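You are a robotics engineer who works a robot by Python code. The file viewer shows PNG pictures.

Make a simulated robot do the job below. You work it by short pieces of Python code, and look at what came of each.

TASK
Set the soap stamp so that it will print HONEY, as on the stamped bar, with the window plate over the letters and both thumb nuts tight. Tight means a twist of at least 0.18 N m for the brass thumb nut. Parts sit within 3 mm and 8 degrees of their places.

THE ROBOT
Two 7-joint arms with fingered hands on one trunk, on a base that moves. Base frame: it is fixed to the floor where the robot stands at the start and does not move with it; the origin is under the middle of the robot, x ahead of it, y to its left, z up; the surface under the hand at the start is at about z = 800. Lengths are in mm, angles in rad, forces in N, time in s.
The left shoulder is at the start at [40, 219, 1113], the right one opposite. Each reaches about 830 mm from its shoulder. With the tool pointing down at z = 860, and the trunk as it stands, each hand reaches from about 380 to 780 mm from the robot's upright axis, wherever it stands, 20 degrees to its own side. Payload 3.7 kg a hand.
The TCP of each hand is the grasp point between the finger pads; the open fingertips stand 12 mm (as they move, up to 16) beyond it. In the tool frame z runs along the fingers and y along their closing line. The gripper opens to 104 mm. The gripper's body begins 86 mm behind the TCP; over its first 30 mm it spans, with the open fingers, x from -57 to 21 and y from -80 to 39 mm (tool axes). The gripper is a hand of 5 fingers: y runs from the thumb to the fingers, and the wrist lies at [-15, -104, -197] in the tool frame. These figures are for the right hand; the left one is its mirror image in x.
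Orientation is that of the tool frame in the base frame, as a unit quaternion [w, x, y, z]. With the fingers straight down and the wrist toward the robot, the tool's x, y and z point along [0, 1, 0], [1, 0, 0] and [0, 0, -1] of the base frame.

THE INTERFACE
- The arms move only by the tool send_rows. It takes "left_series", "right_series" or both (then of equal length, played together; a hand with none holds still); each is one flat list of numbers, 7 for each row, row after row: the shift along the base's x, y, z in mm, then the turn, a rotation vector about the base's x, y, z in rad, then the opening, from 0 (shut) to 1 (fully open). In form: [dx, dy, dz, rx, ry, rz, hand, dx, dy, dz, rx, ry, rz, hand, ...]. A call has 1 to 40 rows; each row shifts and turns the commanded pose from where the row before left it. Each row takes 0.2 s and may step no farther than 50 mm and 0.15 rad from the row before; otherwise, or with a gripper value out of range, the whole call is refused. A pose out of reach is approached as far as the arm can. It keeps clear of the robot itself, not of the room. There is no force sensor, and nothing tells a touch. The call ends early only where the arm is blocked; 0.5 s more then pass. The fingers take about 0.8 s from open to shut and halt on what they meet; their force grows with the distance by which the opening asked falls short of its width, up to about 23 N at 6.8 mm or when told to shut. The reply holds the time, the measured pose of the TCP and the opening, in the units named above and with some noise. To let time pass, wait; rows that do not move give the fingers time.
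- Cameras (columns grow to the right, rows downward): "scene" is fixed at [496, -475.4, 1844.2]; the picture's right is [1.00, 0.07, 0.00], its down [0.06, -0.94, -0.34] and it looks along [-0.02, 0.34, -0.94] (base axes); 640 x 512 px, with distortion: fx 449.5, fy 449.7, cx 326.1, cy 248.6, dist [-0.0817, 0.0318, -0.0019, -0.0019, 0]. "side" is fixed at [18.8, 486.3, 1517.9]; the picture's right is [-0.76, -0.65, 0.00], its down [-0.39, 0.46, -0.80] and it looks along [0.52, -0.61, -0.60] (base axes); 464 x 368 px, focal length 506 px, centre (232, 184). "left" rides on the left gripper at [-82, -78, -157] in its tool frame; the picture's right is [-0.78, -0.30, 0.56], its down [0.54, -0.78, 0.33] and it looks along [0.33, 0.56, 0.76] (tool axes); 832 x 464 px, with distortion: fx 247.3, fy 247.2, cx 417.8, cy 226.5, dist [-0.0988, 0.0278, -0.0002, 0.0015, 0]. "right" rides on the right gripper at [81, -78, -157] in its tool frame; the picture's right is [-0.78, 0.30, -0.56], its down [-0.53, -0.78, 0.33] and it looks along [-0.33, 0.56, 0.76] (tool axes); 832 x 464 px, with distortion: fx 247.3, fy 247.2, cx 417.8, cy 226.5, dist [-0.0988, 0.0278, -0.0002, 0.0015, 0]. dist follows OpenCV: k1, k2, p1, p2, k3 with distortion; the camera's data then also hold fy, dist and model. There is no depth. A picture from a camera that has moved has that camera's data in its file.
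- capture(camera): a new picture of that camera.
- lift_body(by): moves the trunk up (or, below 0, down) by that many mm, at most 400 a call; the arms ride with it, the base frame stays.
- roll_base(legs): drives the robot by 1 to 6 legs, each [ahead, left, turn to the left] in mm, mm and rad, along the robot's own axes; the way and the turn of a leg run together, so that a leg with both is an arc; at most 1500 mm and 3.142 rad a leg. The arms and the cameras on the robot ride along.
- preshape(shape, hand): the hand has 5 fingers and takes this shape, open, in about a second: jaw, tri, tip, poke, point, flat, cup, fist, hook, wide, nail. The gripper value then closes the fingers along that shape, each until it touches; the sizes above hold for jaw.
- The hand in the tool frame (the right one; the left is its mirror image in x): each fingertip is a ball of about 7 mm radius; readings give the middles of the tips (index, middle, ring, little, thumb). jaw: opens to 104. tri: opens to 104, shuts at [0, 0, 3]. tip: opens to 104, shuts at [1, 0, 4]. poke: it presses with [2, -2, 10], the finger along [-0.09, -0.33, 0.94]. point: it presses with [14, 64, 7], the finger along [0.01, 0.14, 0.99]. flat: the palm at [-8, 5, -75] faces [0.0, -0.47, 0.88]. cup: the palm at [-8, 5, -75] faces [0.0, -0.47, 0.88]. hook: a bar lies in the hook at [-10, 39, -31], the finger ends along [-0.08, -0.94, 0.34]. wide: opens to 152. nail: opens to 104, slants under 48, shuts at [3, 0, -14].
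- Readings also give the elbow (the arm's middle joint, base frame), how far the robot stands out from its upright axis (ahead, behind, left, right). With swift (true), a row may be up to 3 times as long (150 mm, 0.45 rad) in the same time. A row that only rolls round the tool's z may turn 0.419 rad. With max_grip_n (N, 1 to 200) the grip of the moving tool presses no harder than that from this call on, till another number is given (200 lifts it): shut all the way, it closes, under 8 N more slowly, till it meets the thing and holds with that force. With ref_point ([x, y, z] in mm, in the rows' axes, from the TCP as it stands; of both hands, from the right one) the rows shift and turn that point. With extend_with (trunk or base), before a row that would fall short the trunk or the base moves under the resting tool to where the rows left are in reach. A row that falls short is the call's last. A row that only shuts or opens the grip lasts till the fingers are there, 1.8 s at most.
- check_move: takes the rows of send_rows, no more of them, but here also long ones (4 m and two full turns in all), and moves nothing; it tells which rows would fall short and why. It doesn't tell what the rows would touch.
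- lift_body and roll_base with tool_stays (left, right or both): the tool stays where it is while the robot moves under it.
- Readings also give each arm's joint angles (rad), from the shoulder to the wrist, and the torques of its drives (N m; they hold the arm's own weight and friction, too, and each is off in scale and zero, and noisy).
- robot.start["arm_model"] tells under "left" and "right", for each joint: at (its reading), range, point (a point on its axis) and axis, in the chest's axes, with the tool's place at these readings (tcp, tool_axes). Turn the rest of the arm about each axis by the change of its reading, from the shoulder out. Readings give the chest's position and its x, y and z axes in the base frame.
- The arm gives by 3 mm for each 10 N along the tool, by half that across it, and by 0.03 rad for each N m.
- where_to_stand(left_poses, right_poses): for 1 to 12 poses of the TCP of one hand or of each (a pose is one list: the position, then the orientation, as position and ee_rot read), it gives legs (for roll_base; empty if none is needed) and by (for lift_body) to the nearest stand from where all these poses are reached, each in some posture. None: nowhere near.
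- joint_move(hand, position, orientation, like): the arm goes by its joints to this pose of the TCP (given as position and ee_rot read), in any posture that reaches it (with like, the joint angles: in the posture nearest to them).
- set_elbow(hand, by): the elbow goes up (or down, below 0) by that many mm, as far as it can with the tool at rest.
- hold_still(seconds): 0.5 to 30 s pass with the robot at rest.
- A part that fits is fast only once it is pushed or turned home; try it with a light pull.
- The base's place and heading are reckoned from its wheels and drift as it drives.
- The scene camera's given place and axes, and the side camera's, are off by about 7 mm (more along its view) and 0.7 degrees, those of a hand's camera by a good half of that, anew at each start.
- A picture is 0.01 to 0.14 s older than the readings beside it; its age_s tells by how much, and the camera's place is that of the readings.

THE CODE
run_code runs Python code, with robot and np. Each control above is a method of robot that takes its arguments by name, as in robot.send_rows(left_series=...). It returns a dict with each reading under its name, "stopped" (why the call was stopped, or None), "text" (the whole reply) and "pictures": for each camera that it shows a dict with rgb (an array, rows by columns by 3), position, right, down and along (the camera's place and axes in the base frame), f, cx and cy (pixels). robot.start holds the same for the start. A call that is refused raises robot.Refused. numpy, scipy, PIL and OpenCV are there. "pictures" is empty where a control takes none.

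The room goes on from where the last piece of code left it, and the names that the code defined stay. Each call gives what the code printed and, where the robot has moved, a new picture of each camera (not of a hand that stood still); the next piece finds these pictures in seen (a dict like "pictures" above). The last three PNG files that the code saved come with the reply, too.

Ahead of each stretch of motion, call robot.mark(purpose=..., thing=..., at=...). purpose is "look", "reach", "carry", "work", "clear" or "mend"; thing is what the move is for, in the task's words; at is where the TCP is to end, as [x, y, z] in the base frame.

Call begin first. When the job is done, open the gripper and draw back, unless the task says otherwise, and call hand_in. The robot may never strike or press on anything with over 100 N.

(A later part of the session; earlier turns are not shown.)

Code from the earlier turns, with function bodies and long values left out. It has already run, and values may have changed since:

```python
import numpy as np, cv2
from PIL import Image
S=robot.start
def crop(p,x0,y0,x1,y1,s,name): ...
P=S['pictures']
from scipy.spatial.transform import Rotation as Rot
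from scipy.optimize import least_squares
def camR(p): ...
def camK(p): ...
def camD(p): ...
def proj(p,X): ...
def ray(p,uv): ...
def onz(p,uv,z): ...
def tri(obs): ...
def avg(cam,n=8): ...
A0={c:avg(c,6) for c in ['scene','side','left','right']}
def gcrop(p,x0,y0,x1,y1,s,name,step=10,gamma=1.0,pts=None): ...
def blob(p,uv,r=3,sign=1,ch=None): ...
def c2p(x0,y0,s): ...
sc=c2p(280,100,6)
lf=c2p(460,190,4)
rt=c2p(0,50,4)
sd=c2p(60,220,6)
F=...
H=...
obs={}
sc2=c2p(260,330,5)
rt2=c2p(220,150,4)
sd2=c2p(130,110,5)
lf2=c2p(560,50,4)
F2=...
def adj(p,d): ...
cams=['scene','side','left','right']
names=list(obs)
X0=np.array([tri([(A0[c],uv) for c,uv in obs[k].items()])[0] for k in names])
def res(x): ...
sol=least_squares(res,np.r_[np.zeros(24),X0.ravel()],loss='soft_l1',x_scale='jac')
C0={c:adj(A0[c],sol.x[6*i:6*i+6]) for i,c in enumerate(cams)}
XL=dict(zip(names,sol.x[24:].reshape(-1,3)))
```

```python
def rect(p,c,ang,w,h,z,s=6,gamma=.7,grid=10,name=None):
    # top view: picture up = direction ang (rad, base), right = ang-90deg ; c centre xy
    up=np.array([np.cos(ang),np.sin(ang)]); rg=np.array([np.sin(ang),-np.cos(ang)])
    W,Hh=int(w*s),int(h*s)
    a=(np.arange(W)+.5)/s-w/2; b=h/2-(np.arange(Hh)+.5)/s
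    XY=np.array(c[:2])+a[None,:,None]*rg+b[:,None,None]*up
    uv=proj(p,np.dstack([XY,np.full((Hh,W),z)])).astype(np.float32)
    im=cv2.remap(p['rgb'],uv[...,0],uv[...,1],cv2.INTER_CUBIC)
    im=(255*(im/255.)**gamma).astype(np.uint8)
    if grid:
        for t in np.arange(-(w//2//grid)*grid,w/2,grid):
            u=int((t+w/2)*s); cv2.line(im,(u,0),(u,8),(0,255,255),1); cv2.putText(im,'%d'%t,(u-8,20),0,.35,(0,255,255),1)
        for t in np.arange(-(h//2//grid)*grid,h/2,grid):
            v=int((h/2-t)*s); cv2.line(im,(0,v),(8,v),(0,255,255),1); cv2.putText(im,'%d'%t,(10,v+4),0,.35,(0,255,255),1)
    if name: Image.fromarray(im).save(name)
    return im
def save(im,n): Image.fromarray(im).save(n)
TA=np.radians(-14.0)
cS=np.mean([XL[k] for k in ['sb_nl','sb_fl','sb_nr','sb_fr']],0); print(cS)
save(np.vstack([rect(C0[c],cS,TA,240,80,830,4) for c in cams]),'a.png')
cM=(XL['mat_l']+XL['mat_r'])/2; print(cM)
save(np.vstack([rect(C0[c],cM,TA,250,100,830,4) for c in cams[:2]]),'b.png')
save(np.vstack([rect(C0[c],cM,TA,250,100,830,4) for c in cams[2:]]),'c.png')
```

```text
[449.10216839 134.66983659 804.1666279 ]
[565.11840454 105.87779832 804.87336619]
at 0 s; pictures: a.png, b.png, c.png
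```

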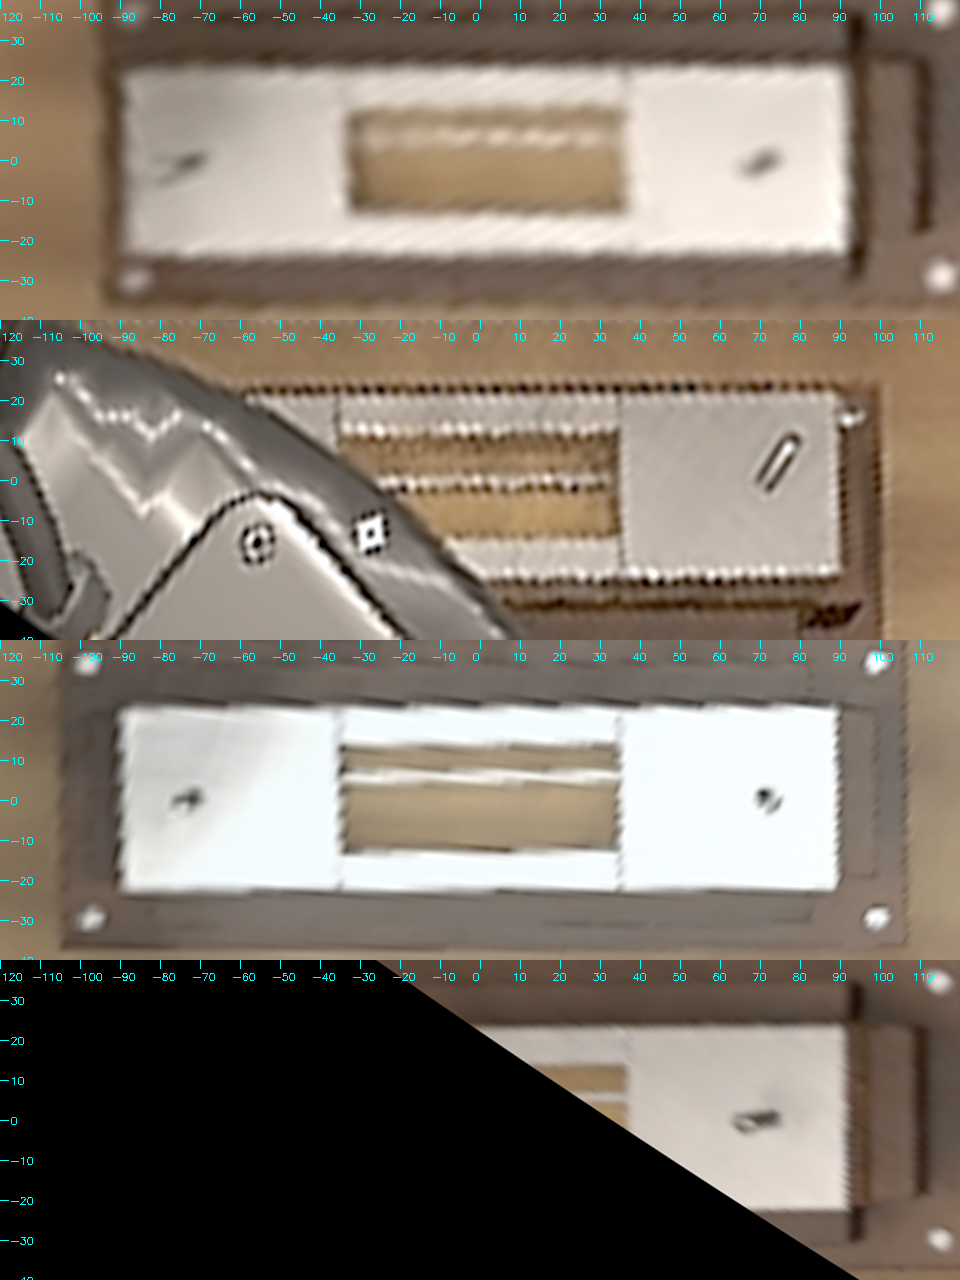

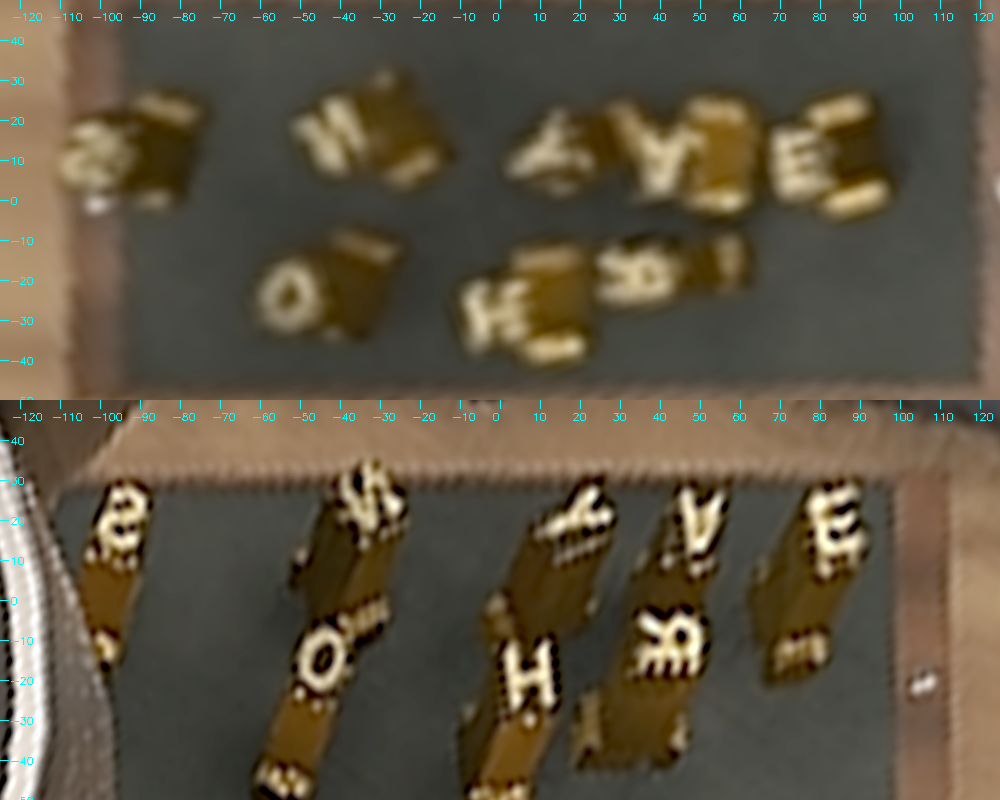

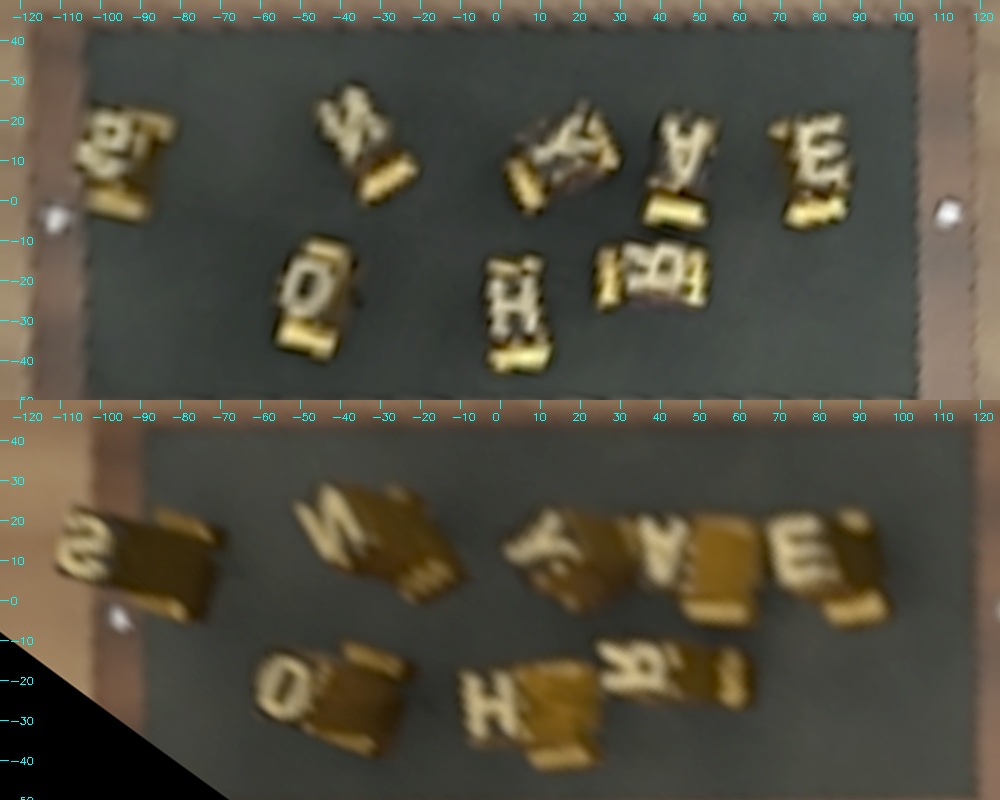

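```python
A1={c:avg(c,24) for c in ['right','left']}
for c in A1: C0[c]['rgb']=A1[c]['rgb']
def enh(im,lo=None,hi=None):
    f=im.astype(float); lo=np.percentile(f,1) if lo is None else lo; hi=np.percentile(f,90) if hi is None else hi
    return np.clip((f-lo)/(hi-lo)*255,0,255).astype(np.uint8)
save(enh(gcrop(A1['right'],40,70,135,180,10,None),0,110),'a.png')
save(enh(gcrop(A1['right'],120,135,200,205,13,None),0,130),'b.png')
save(enh(gcrop(A0['side'],105,240,185,312,14,None),0,110),'c.png')
```

```text
at 0 s; pictures: a.png, b.png, c.png
```

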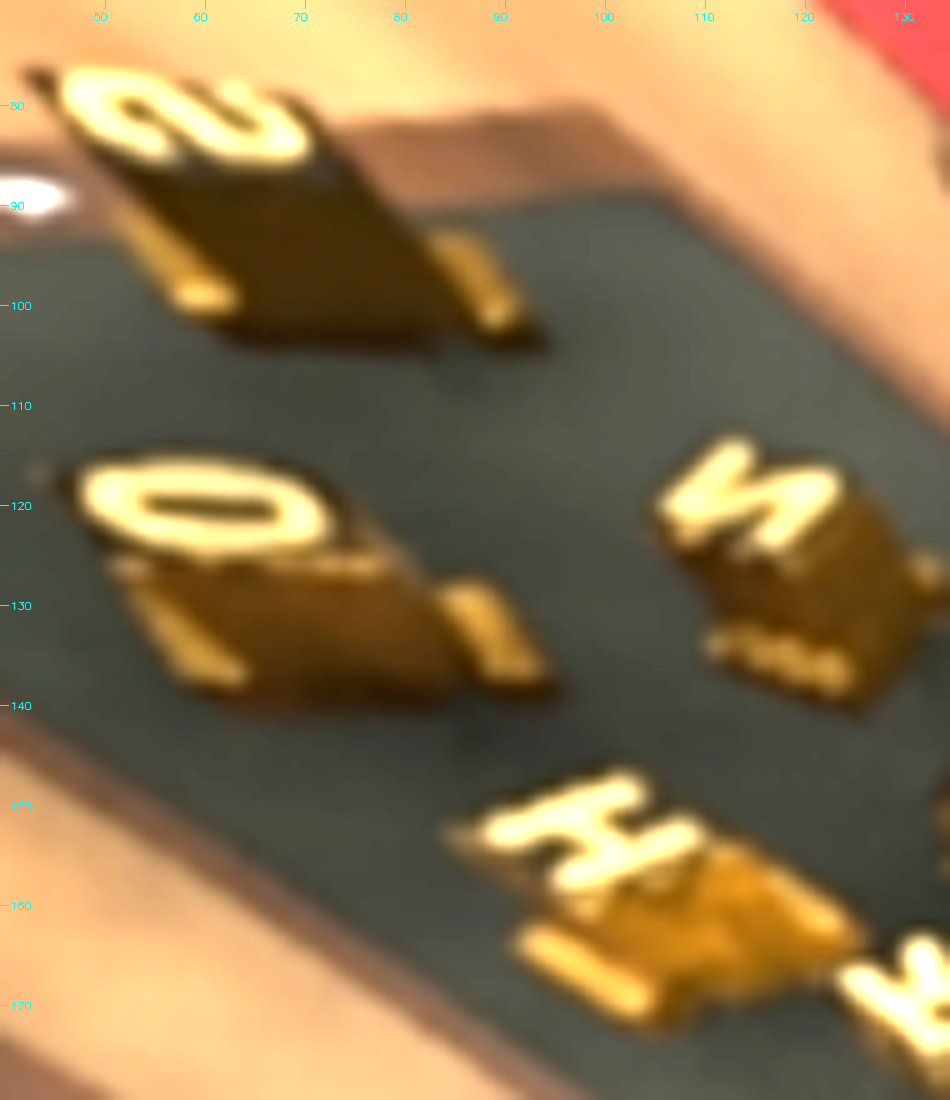

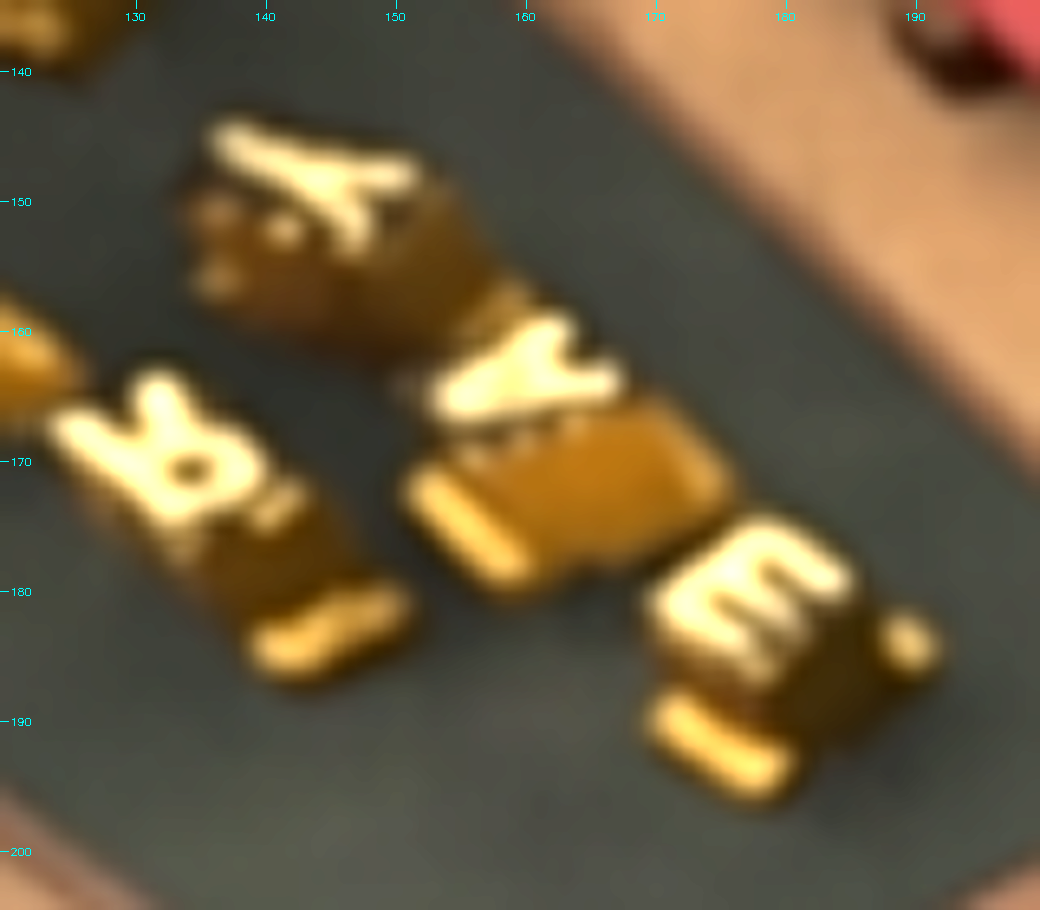

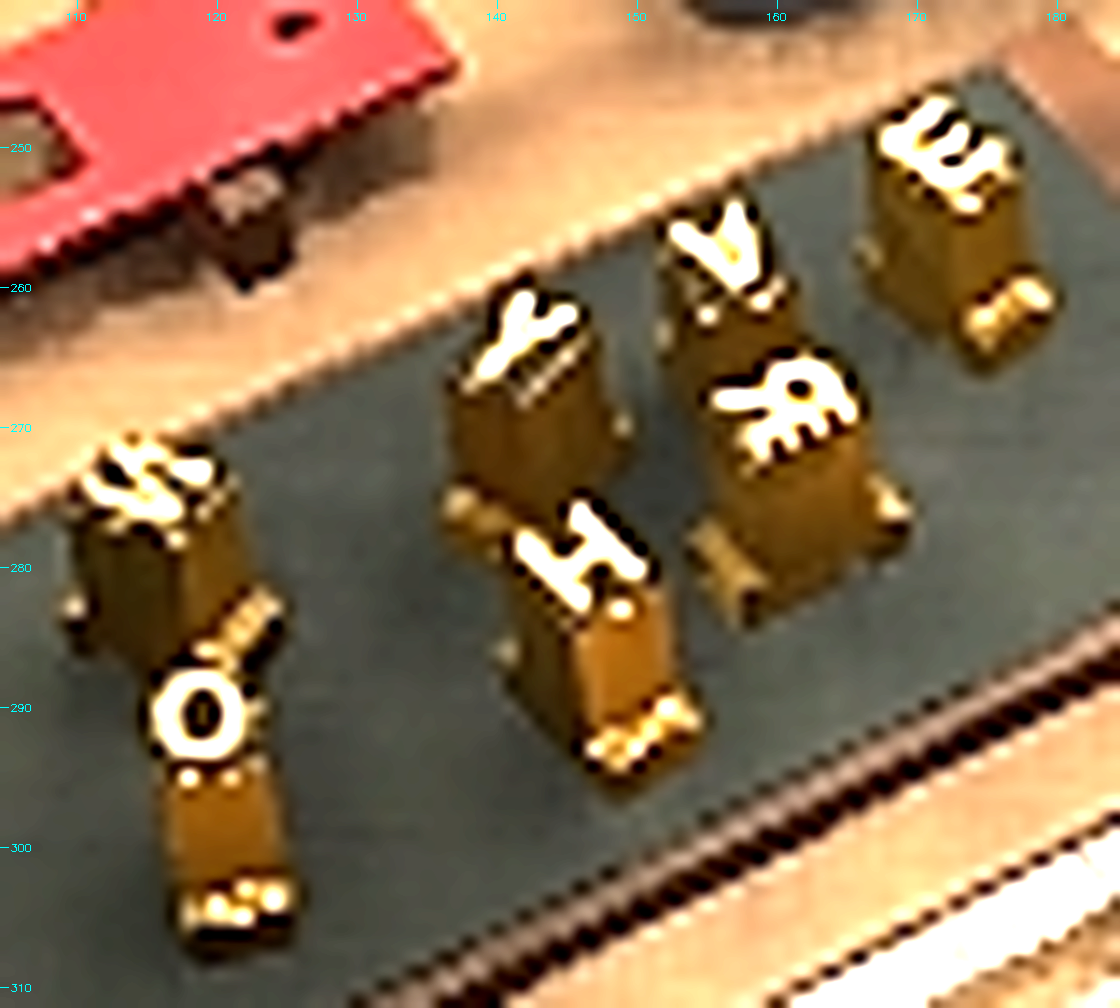

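```python
R0=np.array([[0,1,0],[1,0,0],[0,0,-1.]]).T
def Rz(a): return Rot.from_rotvec([0,0,a]).as_matrix()
def Ryaw(deg): return Rz(np.radians(deg))@R0
def q2R(q): return Rot.from_quat([q[1],q[2],q[3],q[0]]).as_matrix()
def R2q(R): x,y,z,w=Rot.from_matrix(R).as_quat(); return [w,x,y,z]
for hand,p0 in (('left',S['left_position']),('right',S['right_position'])):
  for tgt in ([555,70,840],[449,135,850]):
    for sgn in (1,-1):
        rows=list(np.array(tgt)-p0)+[0,0,np.radians(-14),.5]
        for i in range(14): rows+=[0,0,0,0,0,sgn*np.radians(15),.5]
        try:
            r=robot.check_move(**{hand+'_series':[float(x) for x in rows]})
            print(hand,tgt,sgn,r['text'][:700])
        except Exception as e: print(e)
```

```text
left [555, 70, 840] 1 left hand would fall short: row 11, 12, 13, 14, 15 (row 11: joint 6 at its end (1 is at the shoulder); short by 1.0 mm and 0.244 rad; no clear posture reaches the last pose from here; it does with the base 100.0 mm ahead and 0.0 to the left; it does with the tool turned by [0.14, -0.506, 0.0] rad about the base axes; with extend_with the robot looks for a place from which the rows are in reach)
left fingertips at the last pose, as now bent (base frame): [[495.0, 59.0, 838.0], [499.0, 42.0, 837.0], [503.0, 26.0, 841.0], [510.0, 12.0, 860.0], [609.0, 86.0, 839.0]]
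left [555, 70, 840] -1 left hand would fall short: row 10, 11, 12, 13, 14, 15 (row 10: the arm is stretched; short by 3.0 mm and 0.157 rad; no clear posture reaches the last pose from here; it does with the base 100.0 mm ahead and 0.0 to the left; it does with the tool turned by [-0.367, -0.384, 0.0] rad about the base axes; with extend_with the robot looks for a place from which the rows are in reach)
left fingertips at the last pose, as now bent (base frame): [[515.0, 114.0, 838.0], [502.0, 102.0, 837.0], [490.0, 91.0, 841.0], [482.0, 78.0, 860.0], [595.0, 28.0, 839.0]]
left [449, 135, 850] 1 left hand would fall short: row 11, 12, 13, 14, 15 (row 11: joint 3, 7 at its end (1 is at the shoulder); short by 1.0 mm and 0.262 rad; another posture of the arm reaches the last pose; with extend_with the robot looks for a place from which the rows are in reach)
left fingertips at the last pose, as now bent (base frame): [[389.0, 124.0, 848.0], [393.0, 107.0, 847.0], [397.0, 91.0, 851.0], [404.0, 77.0, 870.0], [503.0, 151.0, 849.0]]
left [449, 135, 850] -1 every row is in reach
left fingertips at the last pose, as now bent (base frame): [[409.0, 179.0, 848.0], [396.0, 167.0, 847.0], [384.0, 156.0, 851.0], [376.0, 143.0, 870.0], [489.0, 93.0, 849.0]]
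right [555, 70, 840] 1 right hand would fall short: row 6, 7, 8, 9, 10, 11, 12, 13, 14, 15 (row 6: joint 7 at its end (1 is at the shoulder); short by 0.0 mm and 0.087 rad; no clear posture reaches the last pose from here; it does with the base 200.0 mm ahead and 0.0 to the left; with extend_with the robot looks for a place from which the rows are in reach)
right fingertips at the last pose, as now bent (base frame): [[500.0, 49.0, 838.0], [494.0, 65.0, 837.0], [490.0, 81.0, 841.0], [488.0, 96.0, 860.0], [611.0, 87.0, 839.0]]
right [555, 70, 840] -1 right hand would fall short: row 5, 6, 7, 8, 9, 10, 11, 12, 13, 14, 15 (row 5: joint 2 at its end (1 is at the shoulder); short by 2.0 mm and 0.14 rad; no clear posture reaches the last pose from here; it does with the base 100.0 mm ahead and 0.0 to the left; it does with the tool turned by [0.384, -0.367, 0.0] rad about the base axes; with extend_with the robot looks for a place from which the rows are in reach)
right fingertips at the last pose, as now bent (base frame): [[508.0, 106.0, 838.0], [519.0, 119.0, 837.0], [531.0, 132.0, 841.0], [543.0, 141.0, 860.0], [597.0, 29.0, 839.0]]
right [449, 135, 850] 1 right hand would fall short: row 8, 9, 10, 11, 12, 13, 14, 15 (row 8: joint 7 at its end (1 is at the shoulder); short by 0.0 mm and 0.314 rad; no clear posture reaches the last pose from here; it does with the base 71.0 mm ahead and 71.0 to the left; it does with the tool turned by [0.14, -0.506, 0.0] rad about the base axes; with extend_with the robot looks for a place from which the rows are in reach)
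right fingertips at the last pose, as now bent (base frame): [[394.0, 114.0, 848.0], [388.0, 130.0, 847.0], [384.0, 146.0, 851.0], [382.0, 161.0, 870.0], [505.0, 152.0, 849.0]]
right [449, 135, 850] -1 right hand would fall short: row 5, 6, 7, 8, 9, 10, 11, 12, 13, 14, 15 (row 5: joint 2, 6 at its end (1 is at the shoulder); short by 2.0 mm and 0.314 rad; another posture of the arm reaches the last pose; with extend_with the robot looks for a place from which the rows are in reach)
right fingertips at the last pose, as now bent (base frame): [[402.0, 171.0, 848.0], [413.0, 184.0, 847.0], [425.0, 197.0, 851.0], [437.0, 206.0, 870.0], [491.0, 94.0, 849.0]]
at 0 s; pictures: scene, side
```

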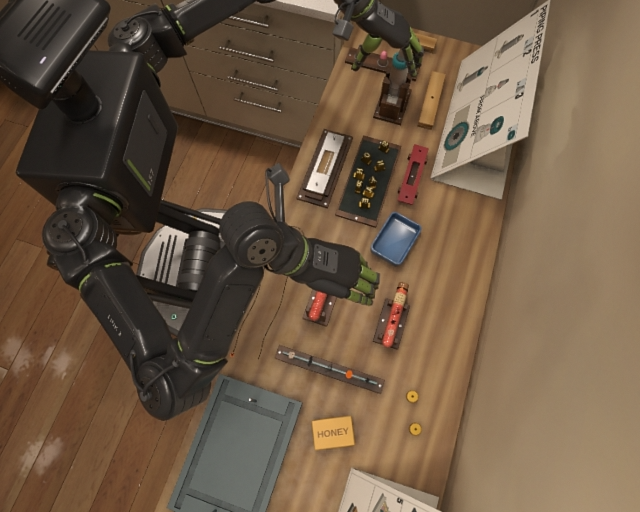

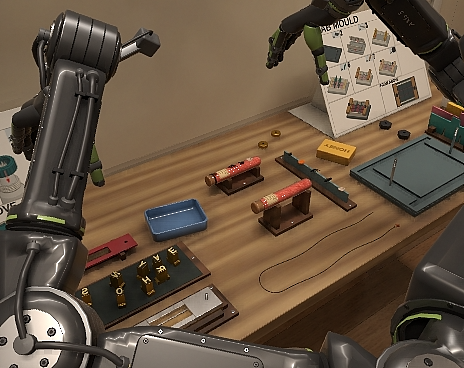

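```python
for uv in [(303,145),(290,182),(175,470)]: print('edge',onz(C0['scene'],uv,800).round())
for uv in [(440,180),(504,195),(470,50),(550,3),(516,142)]: print('card',onz(C0['scene'],uv,800).round())
gcrop(A0['scene'],100,130,340,400,4,'a.png',gamma=.55,step=20)
gcrop(A0['right'],0,300,360,464,3,'b.png',gamma=.55,step=20)
gcrop(A0['left'],330,230,832,464,2,'c.png',gamma=.55,step=20)
AM=S['arm_model']
def fk(hand,q,full=False):
    m=AM[hand]; Rm=np.eye(3); t=np.zeros(3); pts=[]
    for i in range(7):
        a=np.array(m['axis'][i]); a=a/np.linalg.norm(a); p=np.array(m['point'][i])
        pts.append(Rm@p+t)
        Ri=Rot.from_rotvec(a*(q[i]-m['at'][i])).as_matrix()
        t=Rm@(p-Ri@p)+t; Rm=Rm@Ri
    o=(Rm@np.array(m['tcp'])+t, Rm@np.array(m['tool_axes']).T)
    return o+(pts,) if full else o
print(fk('left',S['left_joint angles']))
```

```text
edge [383. 198. 800.]
edge [360.  83. 800.]
edge [ 187. -624.  800.]
card [753. 121. 800.]
card [923.  91. 800.]
card [853. 577. 800.]
card [1126.  804.  800.]
card [968. 258. 800.]
(array([559.61331612, 192.00259722,  11.51171529]), array([[-0.00194057,  0.99999535,  0.00419983],
       [ 0.9999977 ,  0.00194451, -0.00179993],
       [-0.00180445,  0.00419754, -0.99999561]]))
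at 0 s; pictures: a.png, b.png, c.png
```

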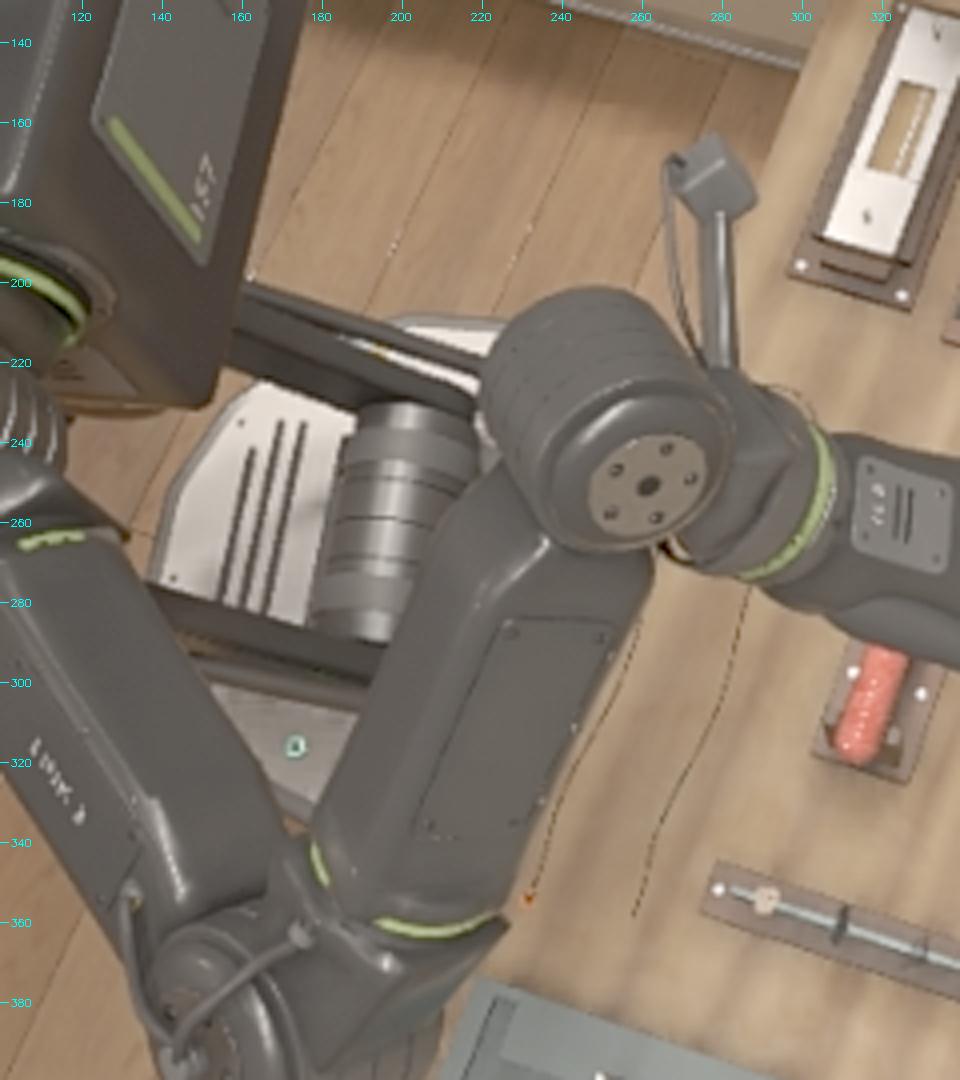

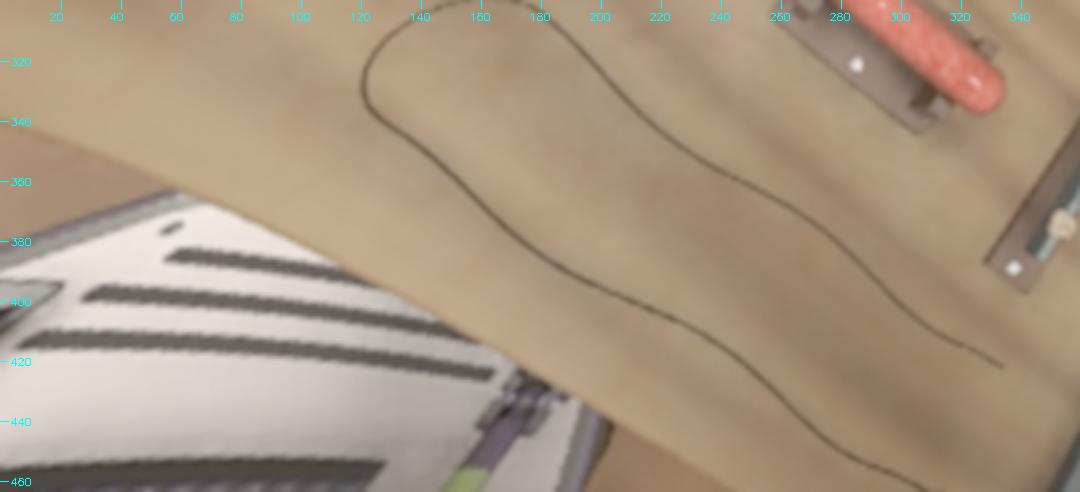

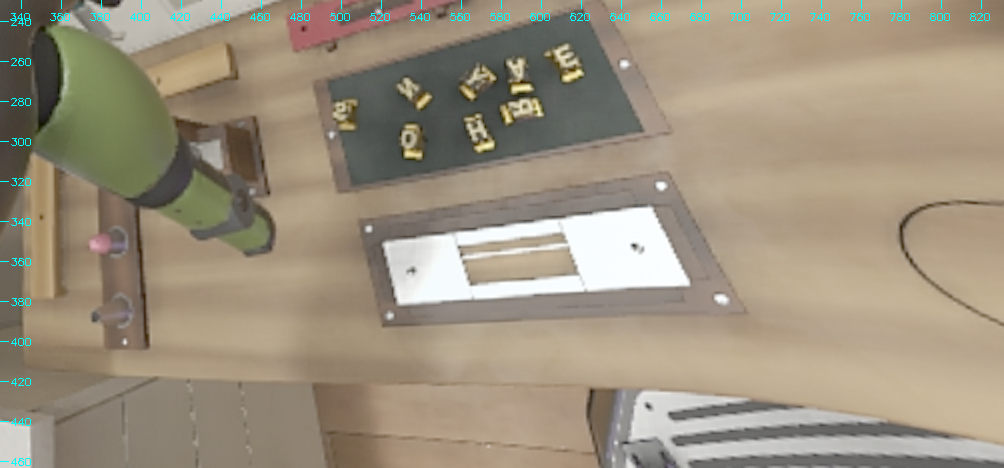

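```python
X,e=tri([(C0['left'],(534,299)),(C0['right'],(60.3,120.2)),(C0['side'],(118.8,290.5)),(C0['scene'],sc(520,328))]); print('O top',X,e)
zt=X[2]
save(np.vstack([rect(C0[c],cM+np.array([-2,-15,0]),TA,180,80,zt,6,gamma=.8) for c in ['left','side']]),'a.png')
save(np.vstack([rect(C0[c],cM+np.array([-2,-15,0]),TA,180,80,zt,6,gamma=.8) for c in ['right','scene']]),'b.png')
def yawrange(hand,tgt,dx=(0,0),y0=-14,n=15):
    p0=np.array(S[hand+'_position']); out=[]
    for sgn in (1,-1):
        rows=list(np.array(tgt)-[dx[0],dx[1],0]-p0)+[0,0,np.radians(y0),.5]
        for i in range(n): rows+=[0,0,0,0,0,sgn*np.radians(15),.5]
        t=robot.check_move(**{hand+'_series':[float(x) for x in rows]})['text']
        if 'every row' in t: out.append('>%d'%(y0+sgn*15*n))
        else:
            import re
            m=re.search(r'\(row (\d+): ([^;]*)',t); out.append('%d (%s)'%(y0+sgn*15*(int(m.group(1))-2),m.group(2)[:30]))
    return out
for dx in ((60,0),(100,0),(100,-50),(130,0)):
    print(dx)
    for nm,t in (('H',[538,108,835]),('E',[557,28,835]),('N',[592,138,835]),('stamp',[449,135,845]),('studR',[432,65,840]),('studL',[466,205,840])):
        print('  ',nm,yawrange('left',t,dx), yawrange('right',t,dx,30) if 'stud' in nm else '')
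```

```text
O top [553.71542561 156.90923681 839.76870819] [array([-0. ,  0.2]), array([-1. , -0.4]), array([ 0.2, -0. ]), array([0.2, 0.2])]
(60, 0)
   H ['121 (joint 3, 7 at its end (1 is at)', '-224 (joint 6, 7 at its end (1 is at)'] 
   E ['136 (joint 3, 7 at its end (1 is at)', '-209 (joint 6, 7 at its end (1 is at)'] 
   N ['136 (joint 3, 7 at its end (1 is at)', '-194 (joint 6, 7 at its end (1 is at)'] 
   stamp ['76 (joint 6, 7 at its end (1 is at)', '>-239'] 
   studR ['106 (joint 3, 7 at its end (1 is at)', '>-239'] ['120 (joint 3, 5 at its end (1 is at)', '>-195']
   studL ['91 (joint 6, 7 at its end (1 is at)', '>-239'] ['75 (joint 7 at its end (1 is at th)', '-15 (joint 2 at its end (1 is at th)']
(100, 0)
   H ['106 (joint 3, 7 at its end (1 is at)', '>-239'] 
   E ['121 (joint 3, 7 at its end (1 is at)', '>-239'] 
   N ['121 (joint 3, 7 at its end (1 is at)', '-224 (joint 6, 7 at its end (1 is at)'] 
   stamp ['-29 (joint 4 at its end (1 is at th)', '1 (joint 4 at its end (1 is at th)'] 
   studR ['61 (joint 6, 7 at its end (1 is at)', '>-239'] ['135 (joint 3, 5 at its end (1 is at)', '>-195']
   studL ['76 (joint 6, 7 at its end (1 is at)', '>-239'] ['75 (joint 7 at its end (1 is at th)', '-15 (joint 2 at its end (1 is at th)']
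(100, -50)
   H ['106 (joint 3, 7 at its end (1 is at)', '>-239'] 
   E ['121 (joint 3, 7 at its end (1 is at)', '>-239'] 
   N ['136 (joint 3, 7 at its end (1 is at)', '-209 (joint 6, 7 at its end (1 is at)'] 
   stamp ['-29 (joint 4 at its end (1 is at th)', '1 (joint 4 at its end (1 is at th)'] 
   studR ['-29 (joint 4 at its end (1 is at th)', '1 (joint 4 at its end (1 is at th)'] ["150 (the arm would meet the robot's)", '-75 (joint 2, 6 at its end (1 is at)']
   studL ['91 (joint 6, 7 at its end (1 is at)', '>-239'] ['75 (joint 7 at its end (1 is at th)', '15 (joint 2 at its end (1 is at th)']
(130, 0)
   H ['106 (joint 3, 7 at its end (1 is at)', '>-239'] 
   E ['106 (joint 3, 7 at its end (1 is at)', '>-239'] 
   N ['121 (joint 3, 7 at its end (1 is at)', '-224 (joint 6, 7 at its end (1 is at)'] 
   stamp ['-29 (joint 4 at its end (1 is at th)', '1 (joint 4 at its end (1 is at th)'] 
   studR ['-29 (joint 4 at its end (1 is at th)', '1 (joint 4 at its end (1 is at th)'] ['150 (joint 3, 5 at its end (1 is at)', '>-195']
   studL ['-29 (joint 4 at its end (1 is at th)', '1 (joint 4 at its end (1 is at th)'] ['90 (joint 7 at its end (1 is at th)', "0 (the arm would meet the robot's)"]
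at 0 s; pictures: scene, side, a.png, b.png
```

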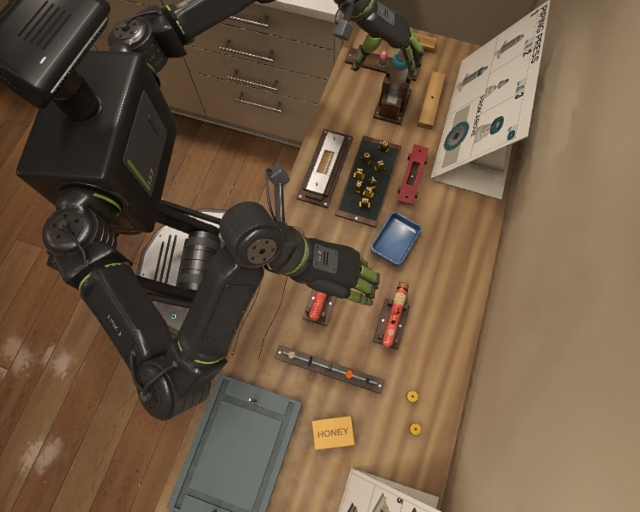

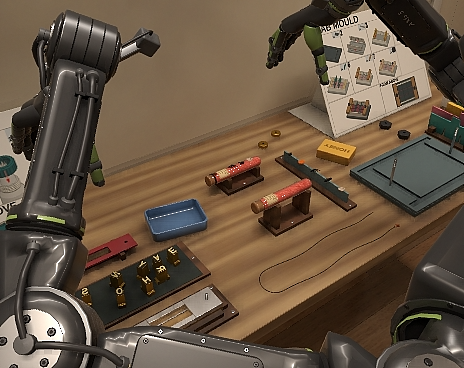

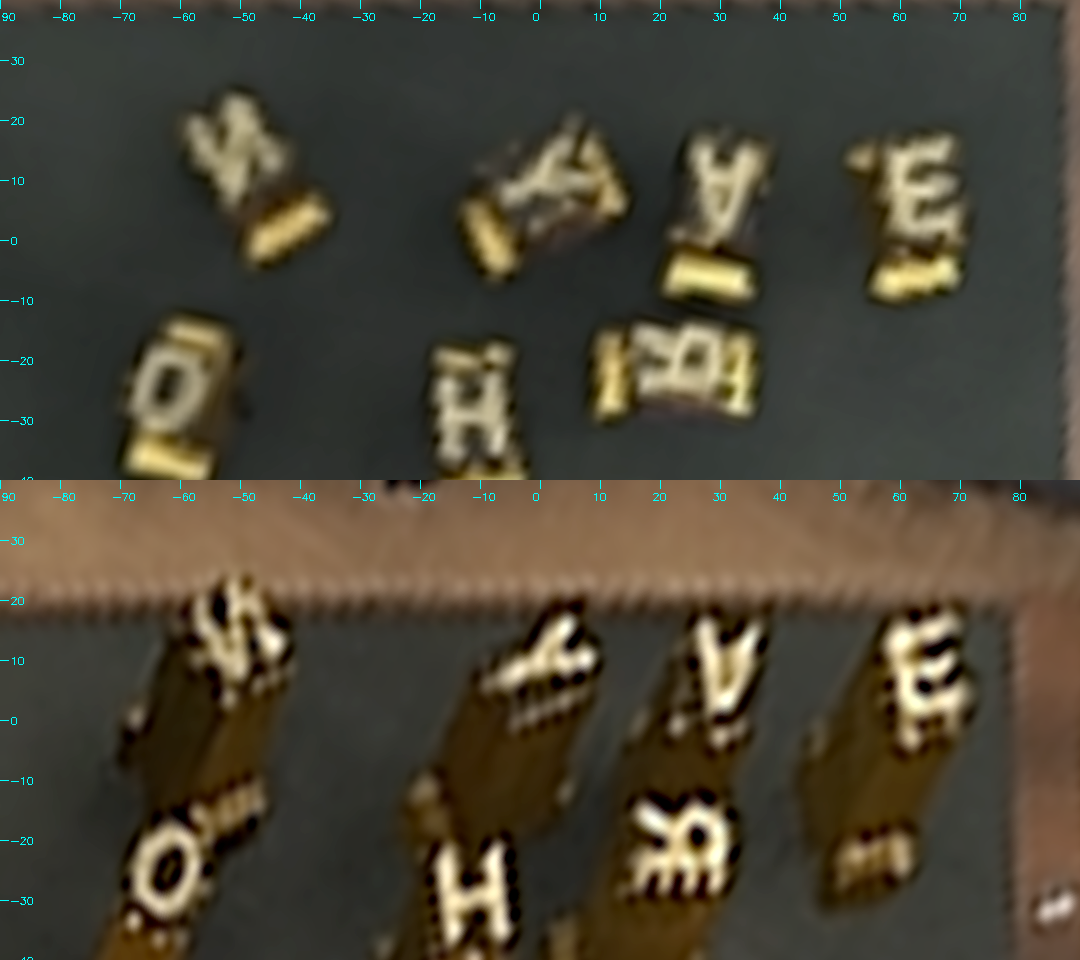

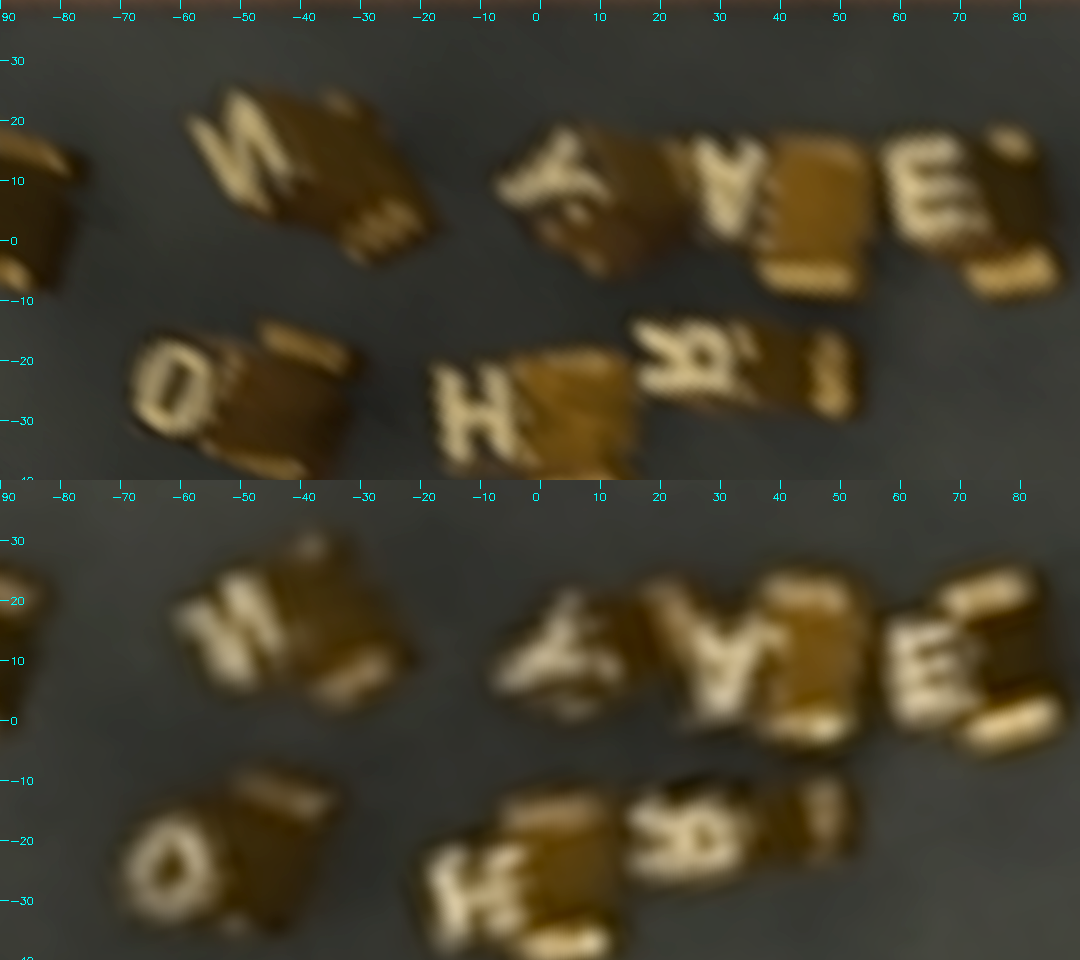

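```python
robot.mark(purpose='reach',thing='letter Y',at=[562,90,835])
r=robot.roll_base(legs=[[60,0,0]]); print(r['text'])
r=robot.preshape(shape='tip',hand='left'); print(r['text'])
```

```text
t: 1.6
left_position: [625.8, 191.0, 1119.7]
left_ee_rot: [-0.002, 0.707, 0.707, -0.001]
left_gripper_width: 103.8
left_shape: jaw
left_fingertips: [[-5.8, 57.8, 2.5], [10.6, 59.0, 4.0], [27.4, 59.9, 0.2], [42.6, 57.2, -19.8], [0.3, -58.5, 2.1]]
left_joint angles: [1.705, 0.644, -1.073, 1.543, 1.159, -1.719, 0.768]
left_joint torques: [14.24, 0.19, 6.27, -0.33, -0.52, 0.5, 0.07]
left_elbow: [360.3, 395.1, 1159.7]
right_position: [554.9, -257.7, 1125.2]
right_ee_rot: [-0.001, 0.707, 0.707, -0.001]
right_gripper_width: 103.6
right_shape: jaw
right_fingertips: [[5.8, 57.9, 3.3], [-10.5, 59.0, 4.2], [-28.4, 59.2, 0.0], [-42.8, 57.4, -18.7], [0.6, -58.3, 1.7]]
right_joint angles: [1.578, 0.853, -0.826, 1.806, -1.925, 1.874, -2.398]
right_joint torques: [12.79, 0.79, 5.56, 0.18, -0.56, -0.59, 0.06]
right_elbow: [317.3, -448.2, 1126.9]
trunk travel left (down, up): [-350.0, 121.0]
robot x, y, heading: [59.9, 5.0, -0.001]
stands out: [641.0, 373.0, 473.0, 528.0]
chest position: [63.6, 0.9, 1112.5]
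chest axes: [[1.0, -0.0007, -0.0033], [0.0007, 1.0, 0.0004], [0.0033, -0.0004, 1.0]]
t: 2.5
left_position: [624.0, 190.7, 1120.8]
left_ee_rot: [-0.001, 0.707, 0.707, -0.001]
left_gripper_width: 103.6
left_shape: tip
left_fingertips: [[-0.5, 58.5, 2.7], [9.0, -3.5, -42.8], [25.2, -7.5, -50.7], [35.9, -9.6, -57.3], [0.3, -58.5, 2.1]]
left_joint angles: [1.705, 0.642, -1.073, 1.541, 1.159, -1.719, 0.766]
left_joint torques: [13.94, -0.39, 6.09, -0.76, -0.59, 0.63, -0.02]
left_elbow: [360.3, 395.1, 1159.7]
right_position: [553.9, -258.6, 1126.3]
right_ee_rot: [-0.001, 0.707, 0.707, -0.001]
right_gripper_width: 103.6
right_shape: jaw
right_fingertips: [[5.8, 57.9, 3.3], [-10.5, 59.0, 4.2], [-28.4, 59.2, 0.0], [-42.8, 57.4, -18.7], [0.6, -58.3, 1.7]]
right_joint angles: [1.578, 0.853, -0.826, 1.805, -1.925, 1.873, -2.4]
right_joint torques: [12.24, 0.74, 5.28, -0.51, -0.61, -0.73, -0.05]
right_elbow: [319.9, -448.7, 1127.8]
trunk travel left (down, up): [-350.0, 121.0]
robot x, y, heading: [59.6, 5.0, -0.001]
stands out: [631.0, 373.0, 473.0, 528.0]
chest position: [61.9, -0.1, 1111.9]
chest axes: [[1.0, -0.0008, -0.0022], [0.0008, 1.0, 0.0004], [0.0022, -0.0004, 1.0]]
at 3 s; pictures: scene, right, left, side
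```

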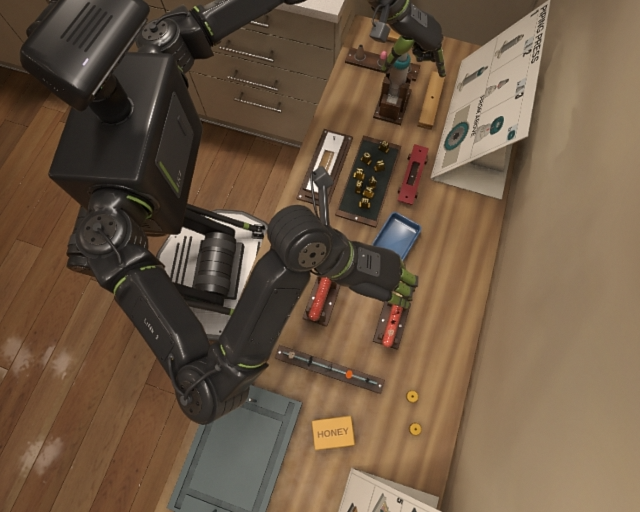

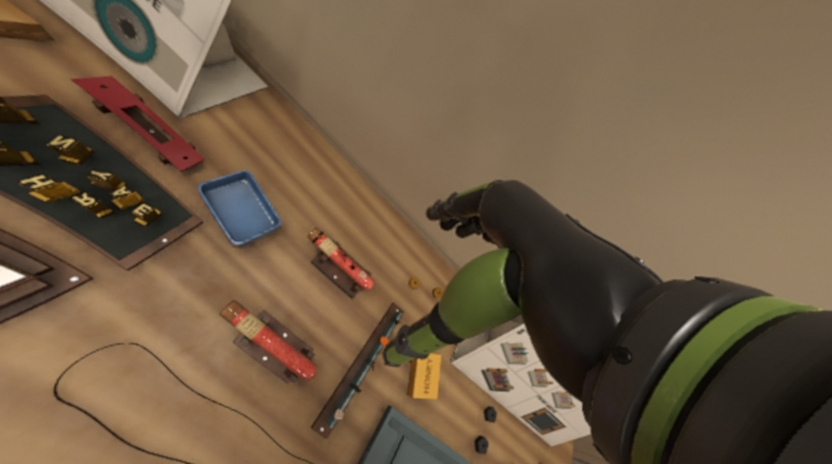

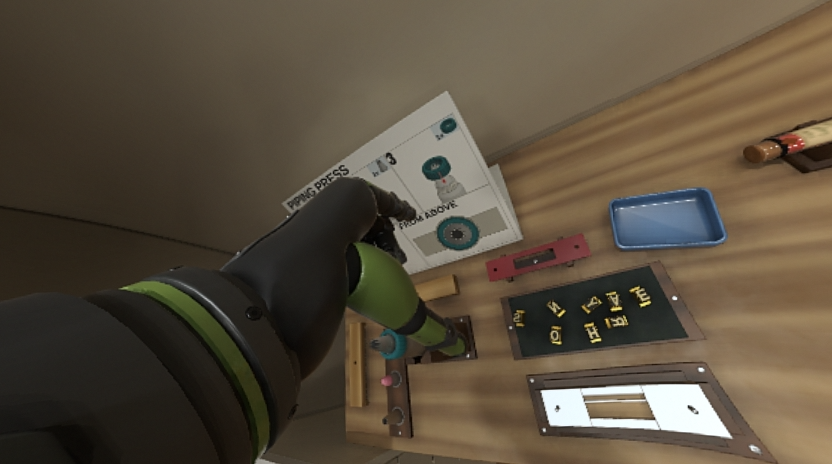

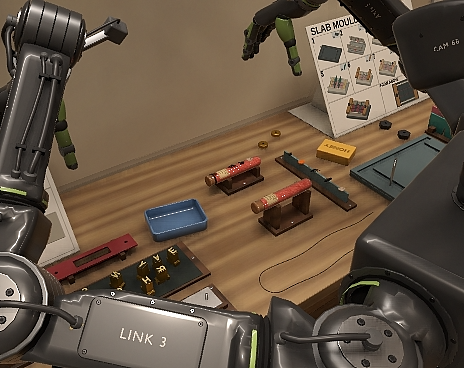

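```python
for i in range(4):
    r=robot.capture(camera='left'); print(r['t'],r.get('left_position'),r['pictures']['left']['position'],r['pictures']['left']['along'])
print(r['text'][:300])
A2={c:avg(c,16) for c in ['right','left']}
save(enh(gcrop(A2['right'],10,125,130,210,9,None),0,110),'a.png')
gcrop(A2['left'],500,255,780,464,4,'b.png',gamma=1.0)
```

```text
Traceback (most recent call last):
  File "code12", line 3, in <module>
    r=robot.capture(camera='left'); print(r['t'],r.get('left_position'),r['pictures']['left']['position'],r['pictures']['left']['along'])
                                          ~^^^^^
KeyError: 't'
at 3 s; pictures: none, as the robot has not moved
```

```python
print(r.keys(), r['text'])
for i in range(4):
    r=robot.capture(camera='left'); print(r['pictures']['left']['position'],r['pictures']['left']['along'])
A2={c:avg(c,16) for c in ['right','left']}
save(enh(gcrop(A2['right'],10,125,130,210,9,None),0,110),'a.png')
_=gcrop(A2['left'],500,255,780,464,4,'b.png',gamma=1.0)
```

```text
dict_keys(['stopped', 'text', 'taken', 'pictures']) taken
[ 546.7  109.6 1277.7] [ 0.5532  0.3338 -0.7632]
[ 546.7  109.6 1277.7] [ 0.5532  0.3338 -0.7632]
[ 546.7  109.6 1277.7] [ 0.5532  0.3338 -0.7632]
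[ 546.7  109.6 1277.7] [ 0.5532  0.3338 -0.7632]
at 3 s; pictures: a.png, b.png
```

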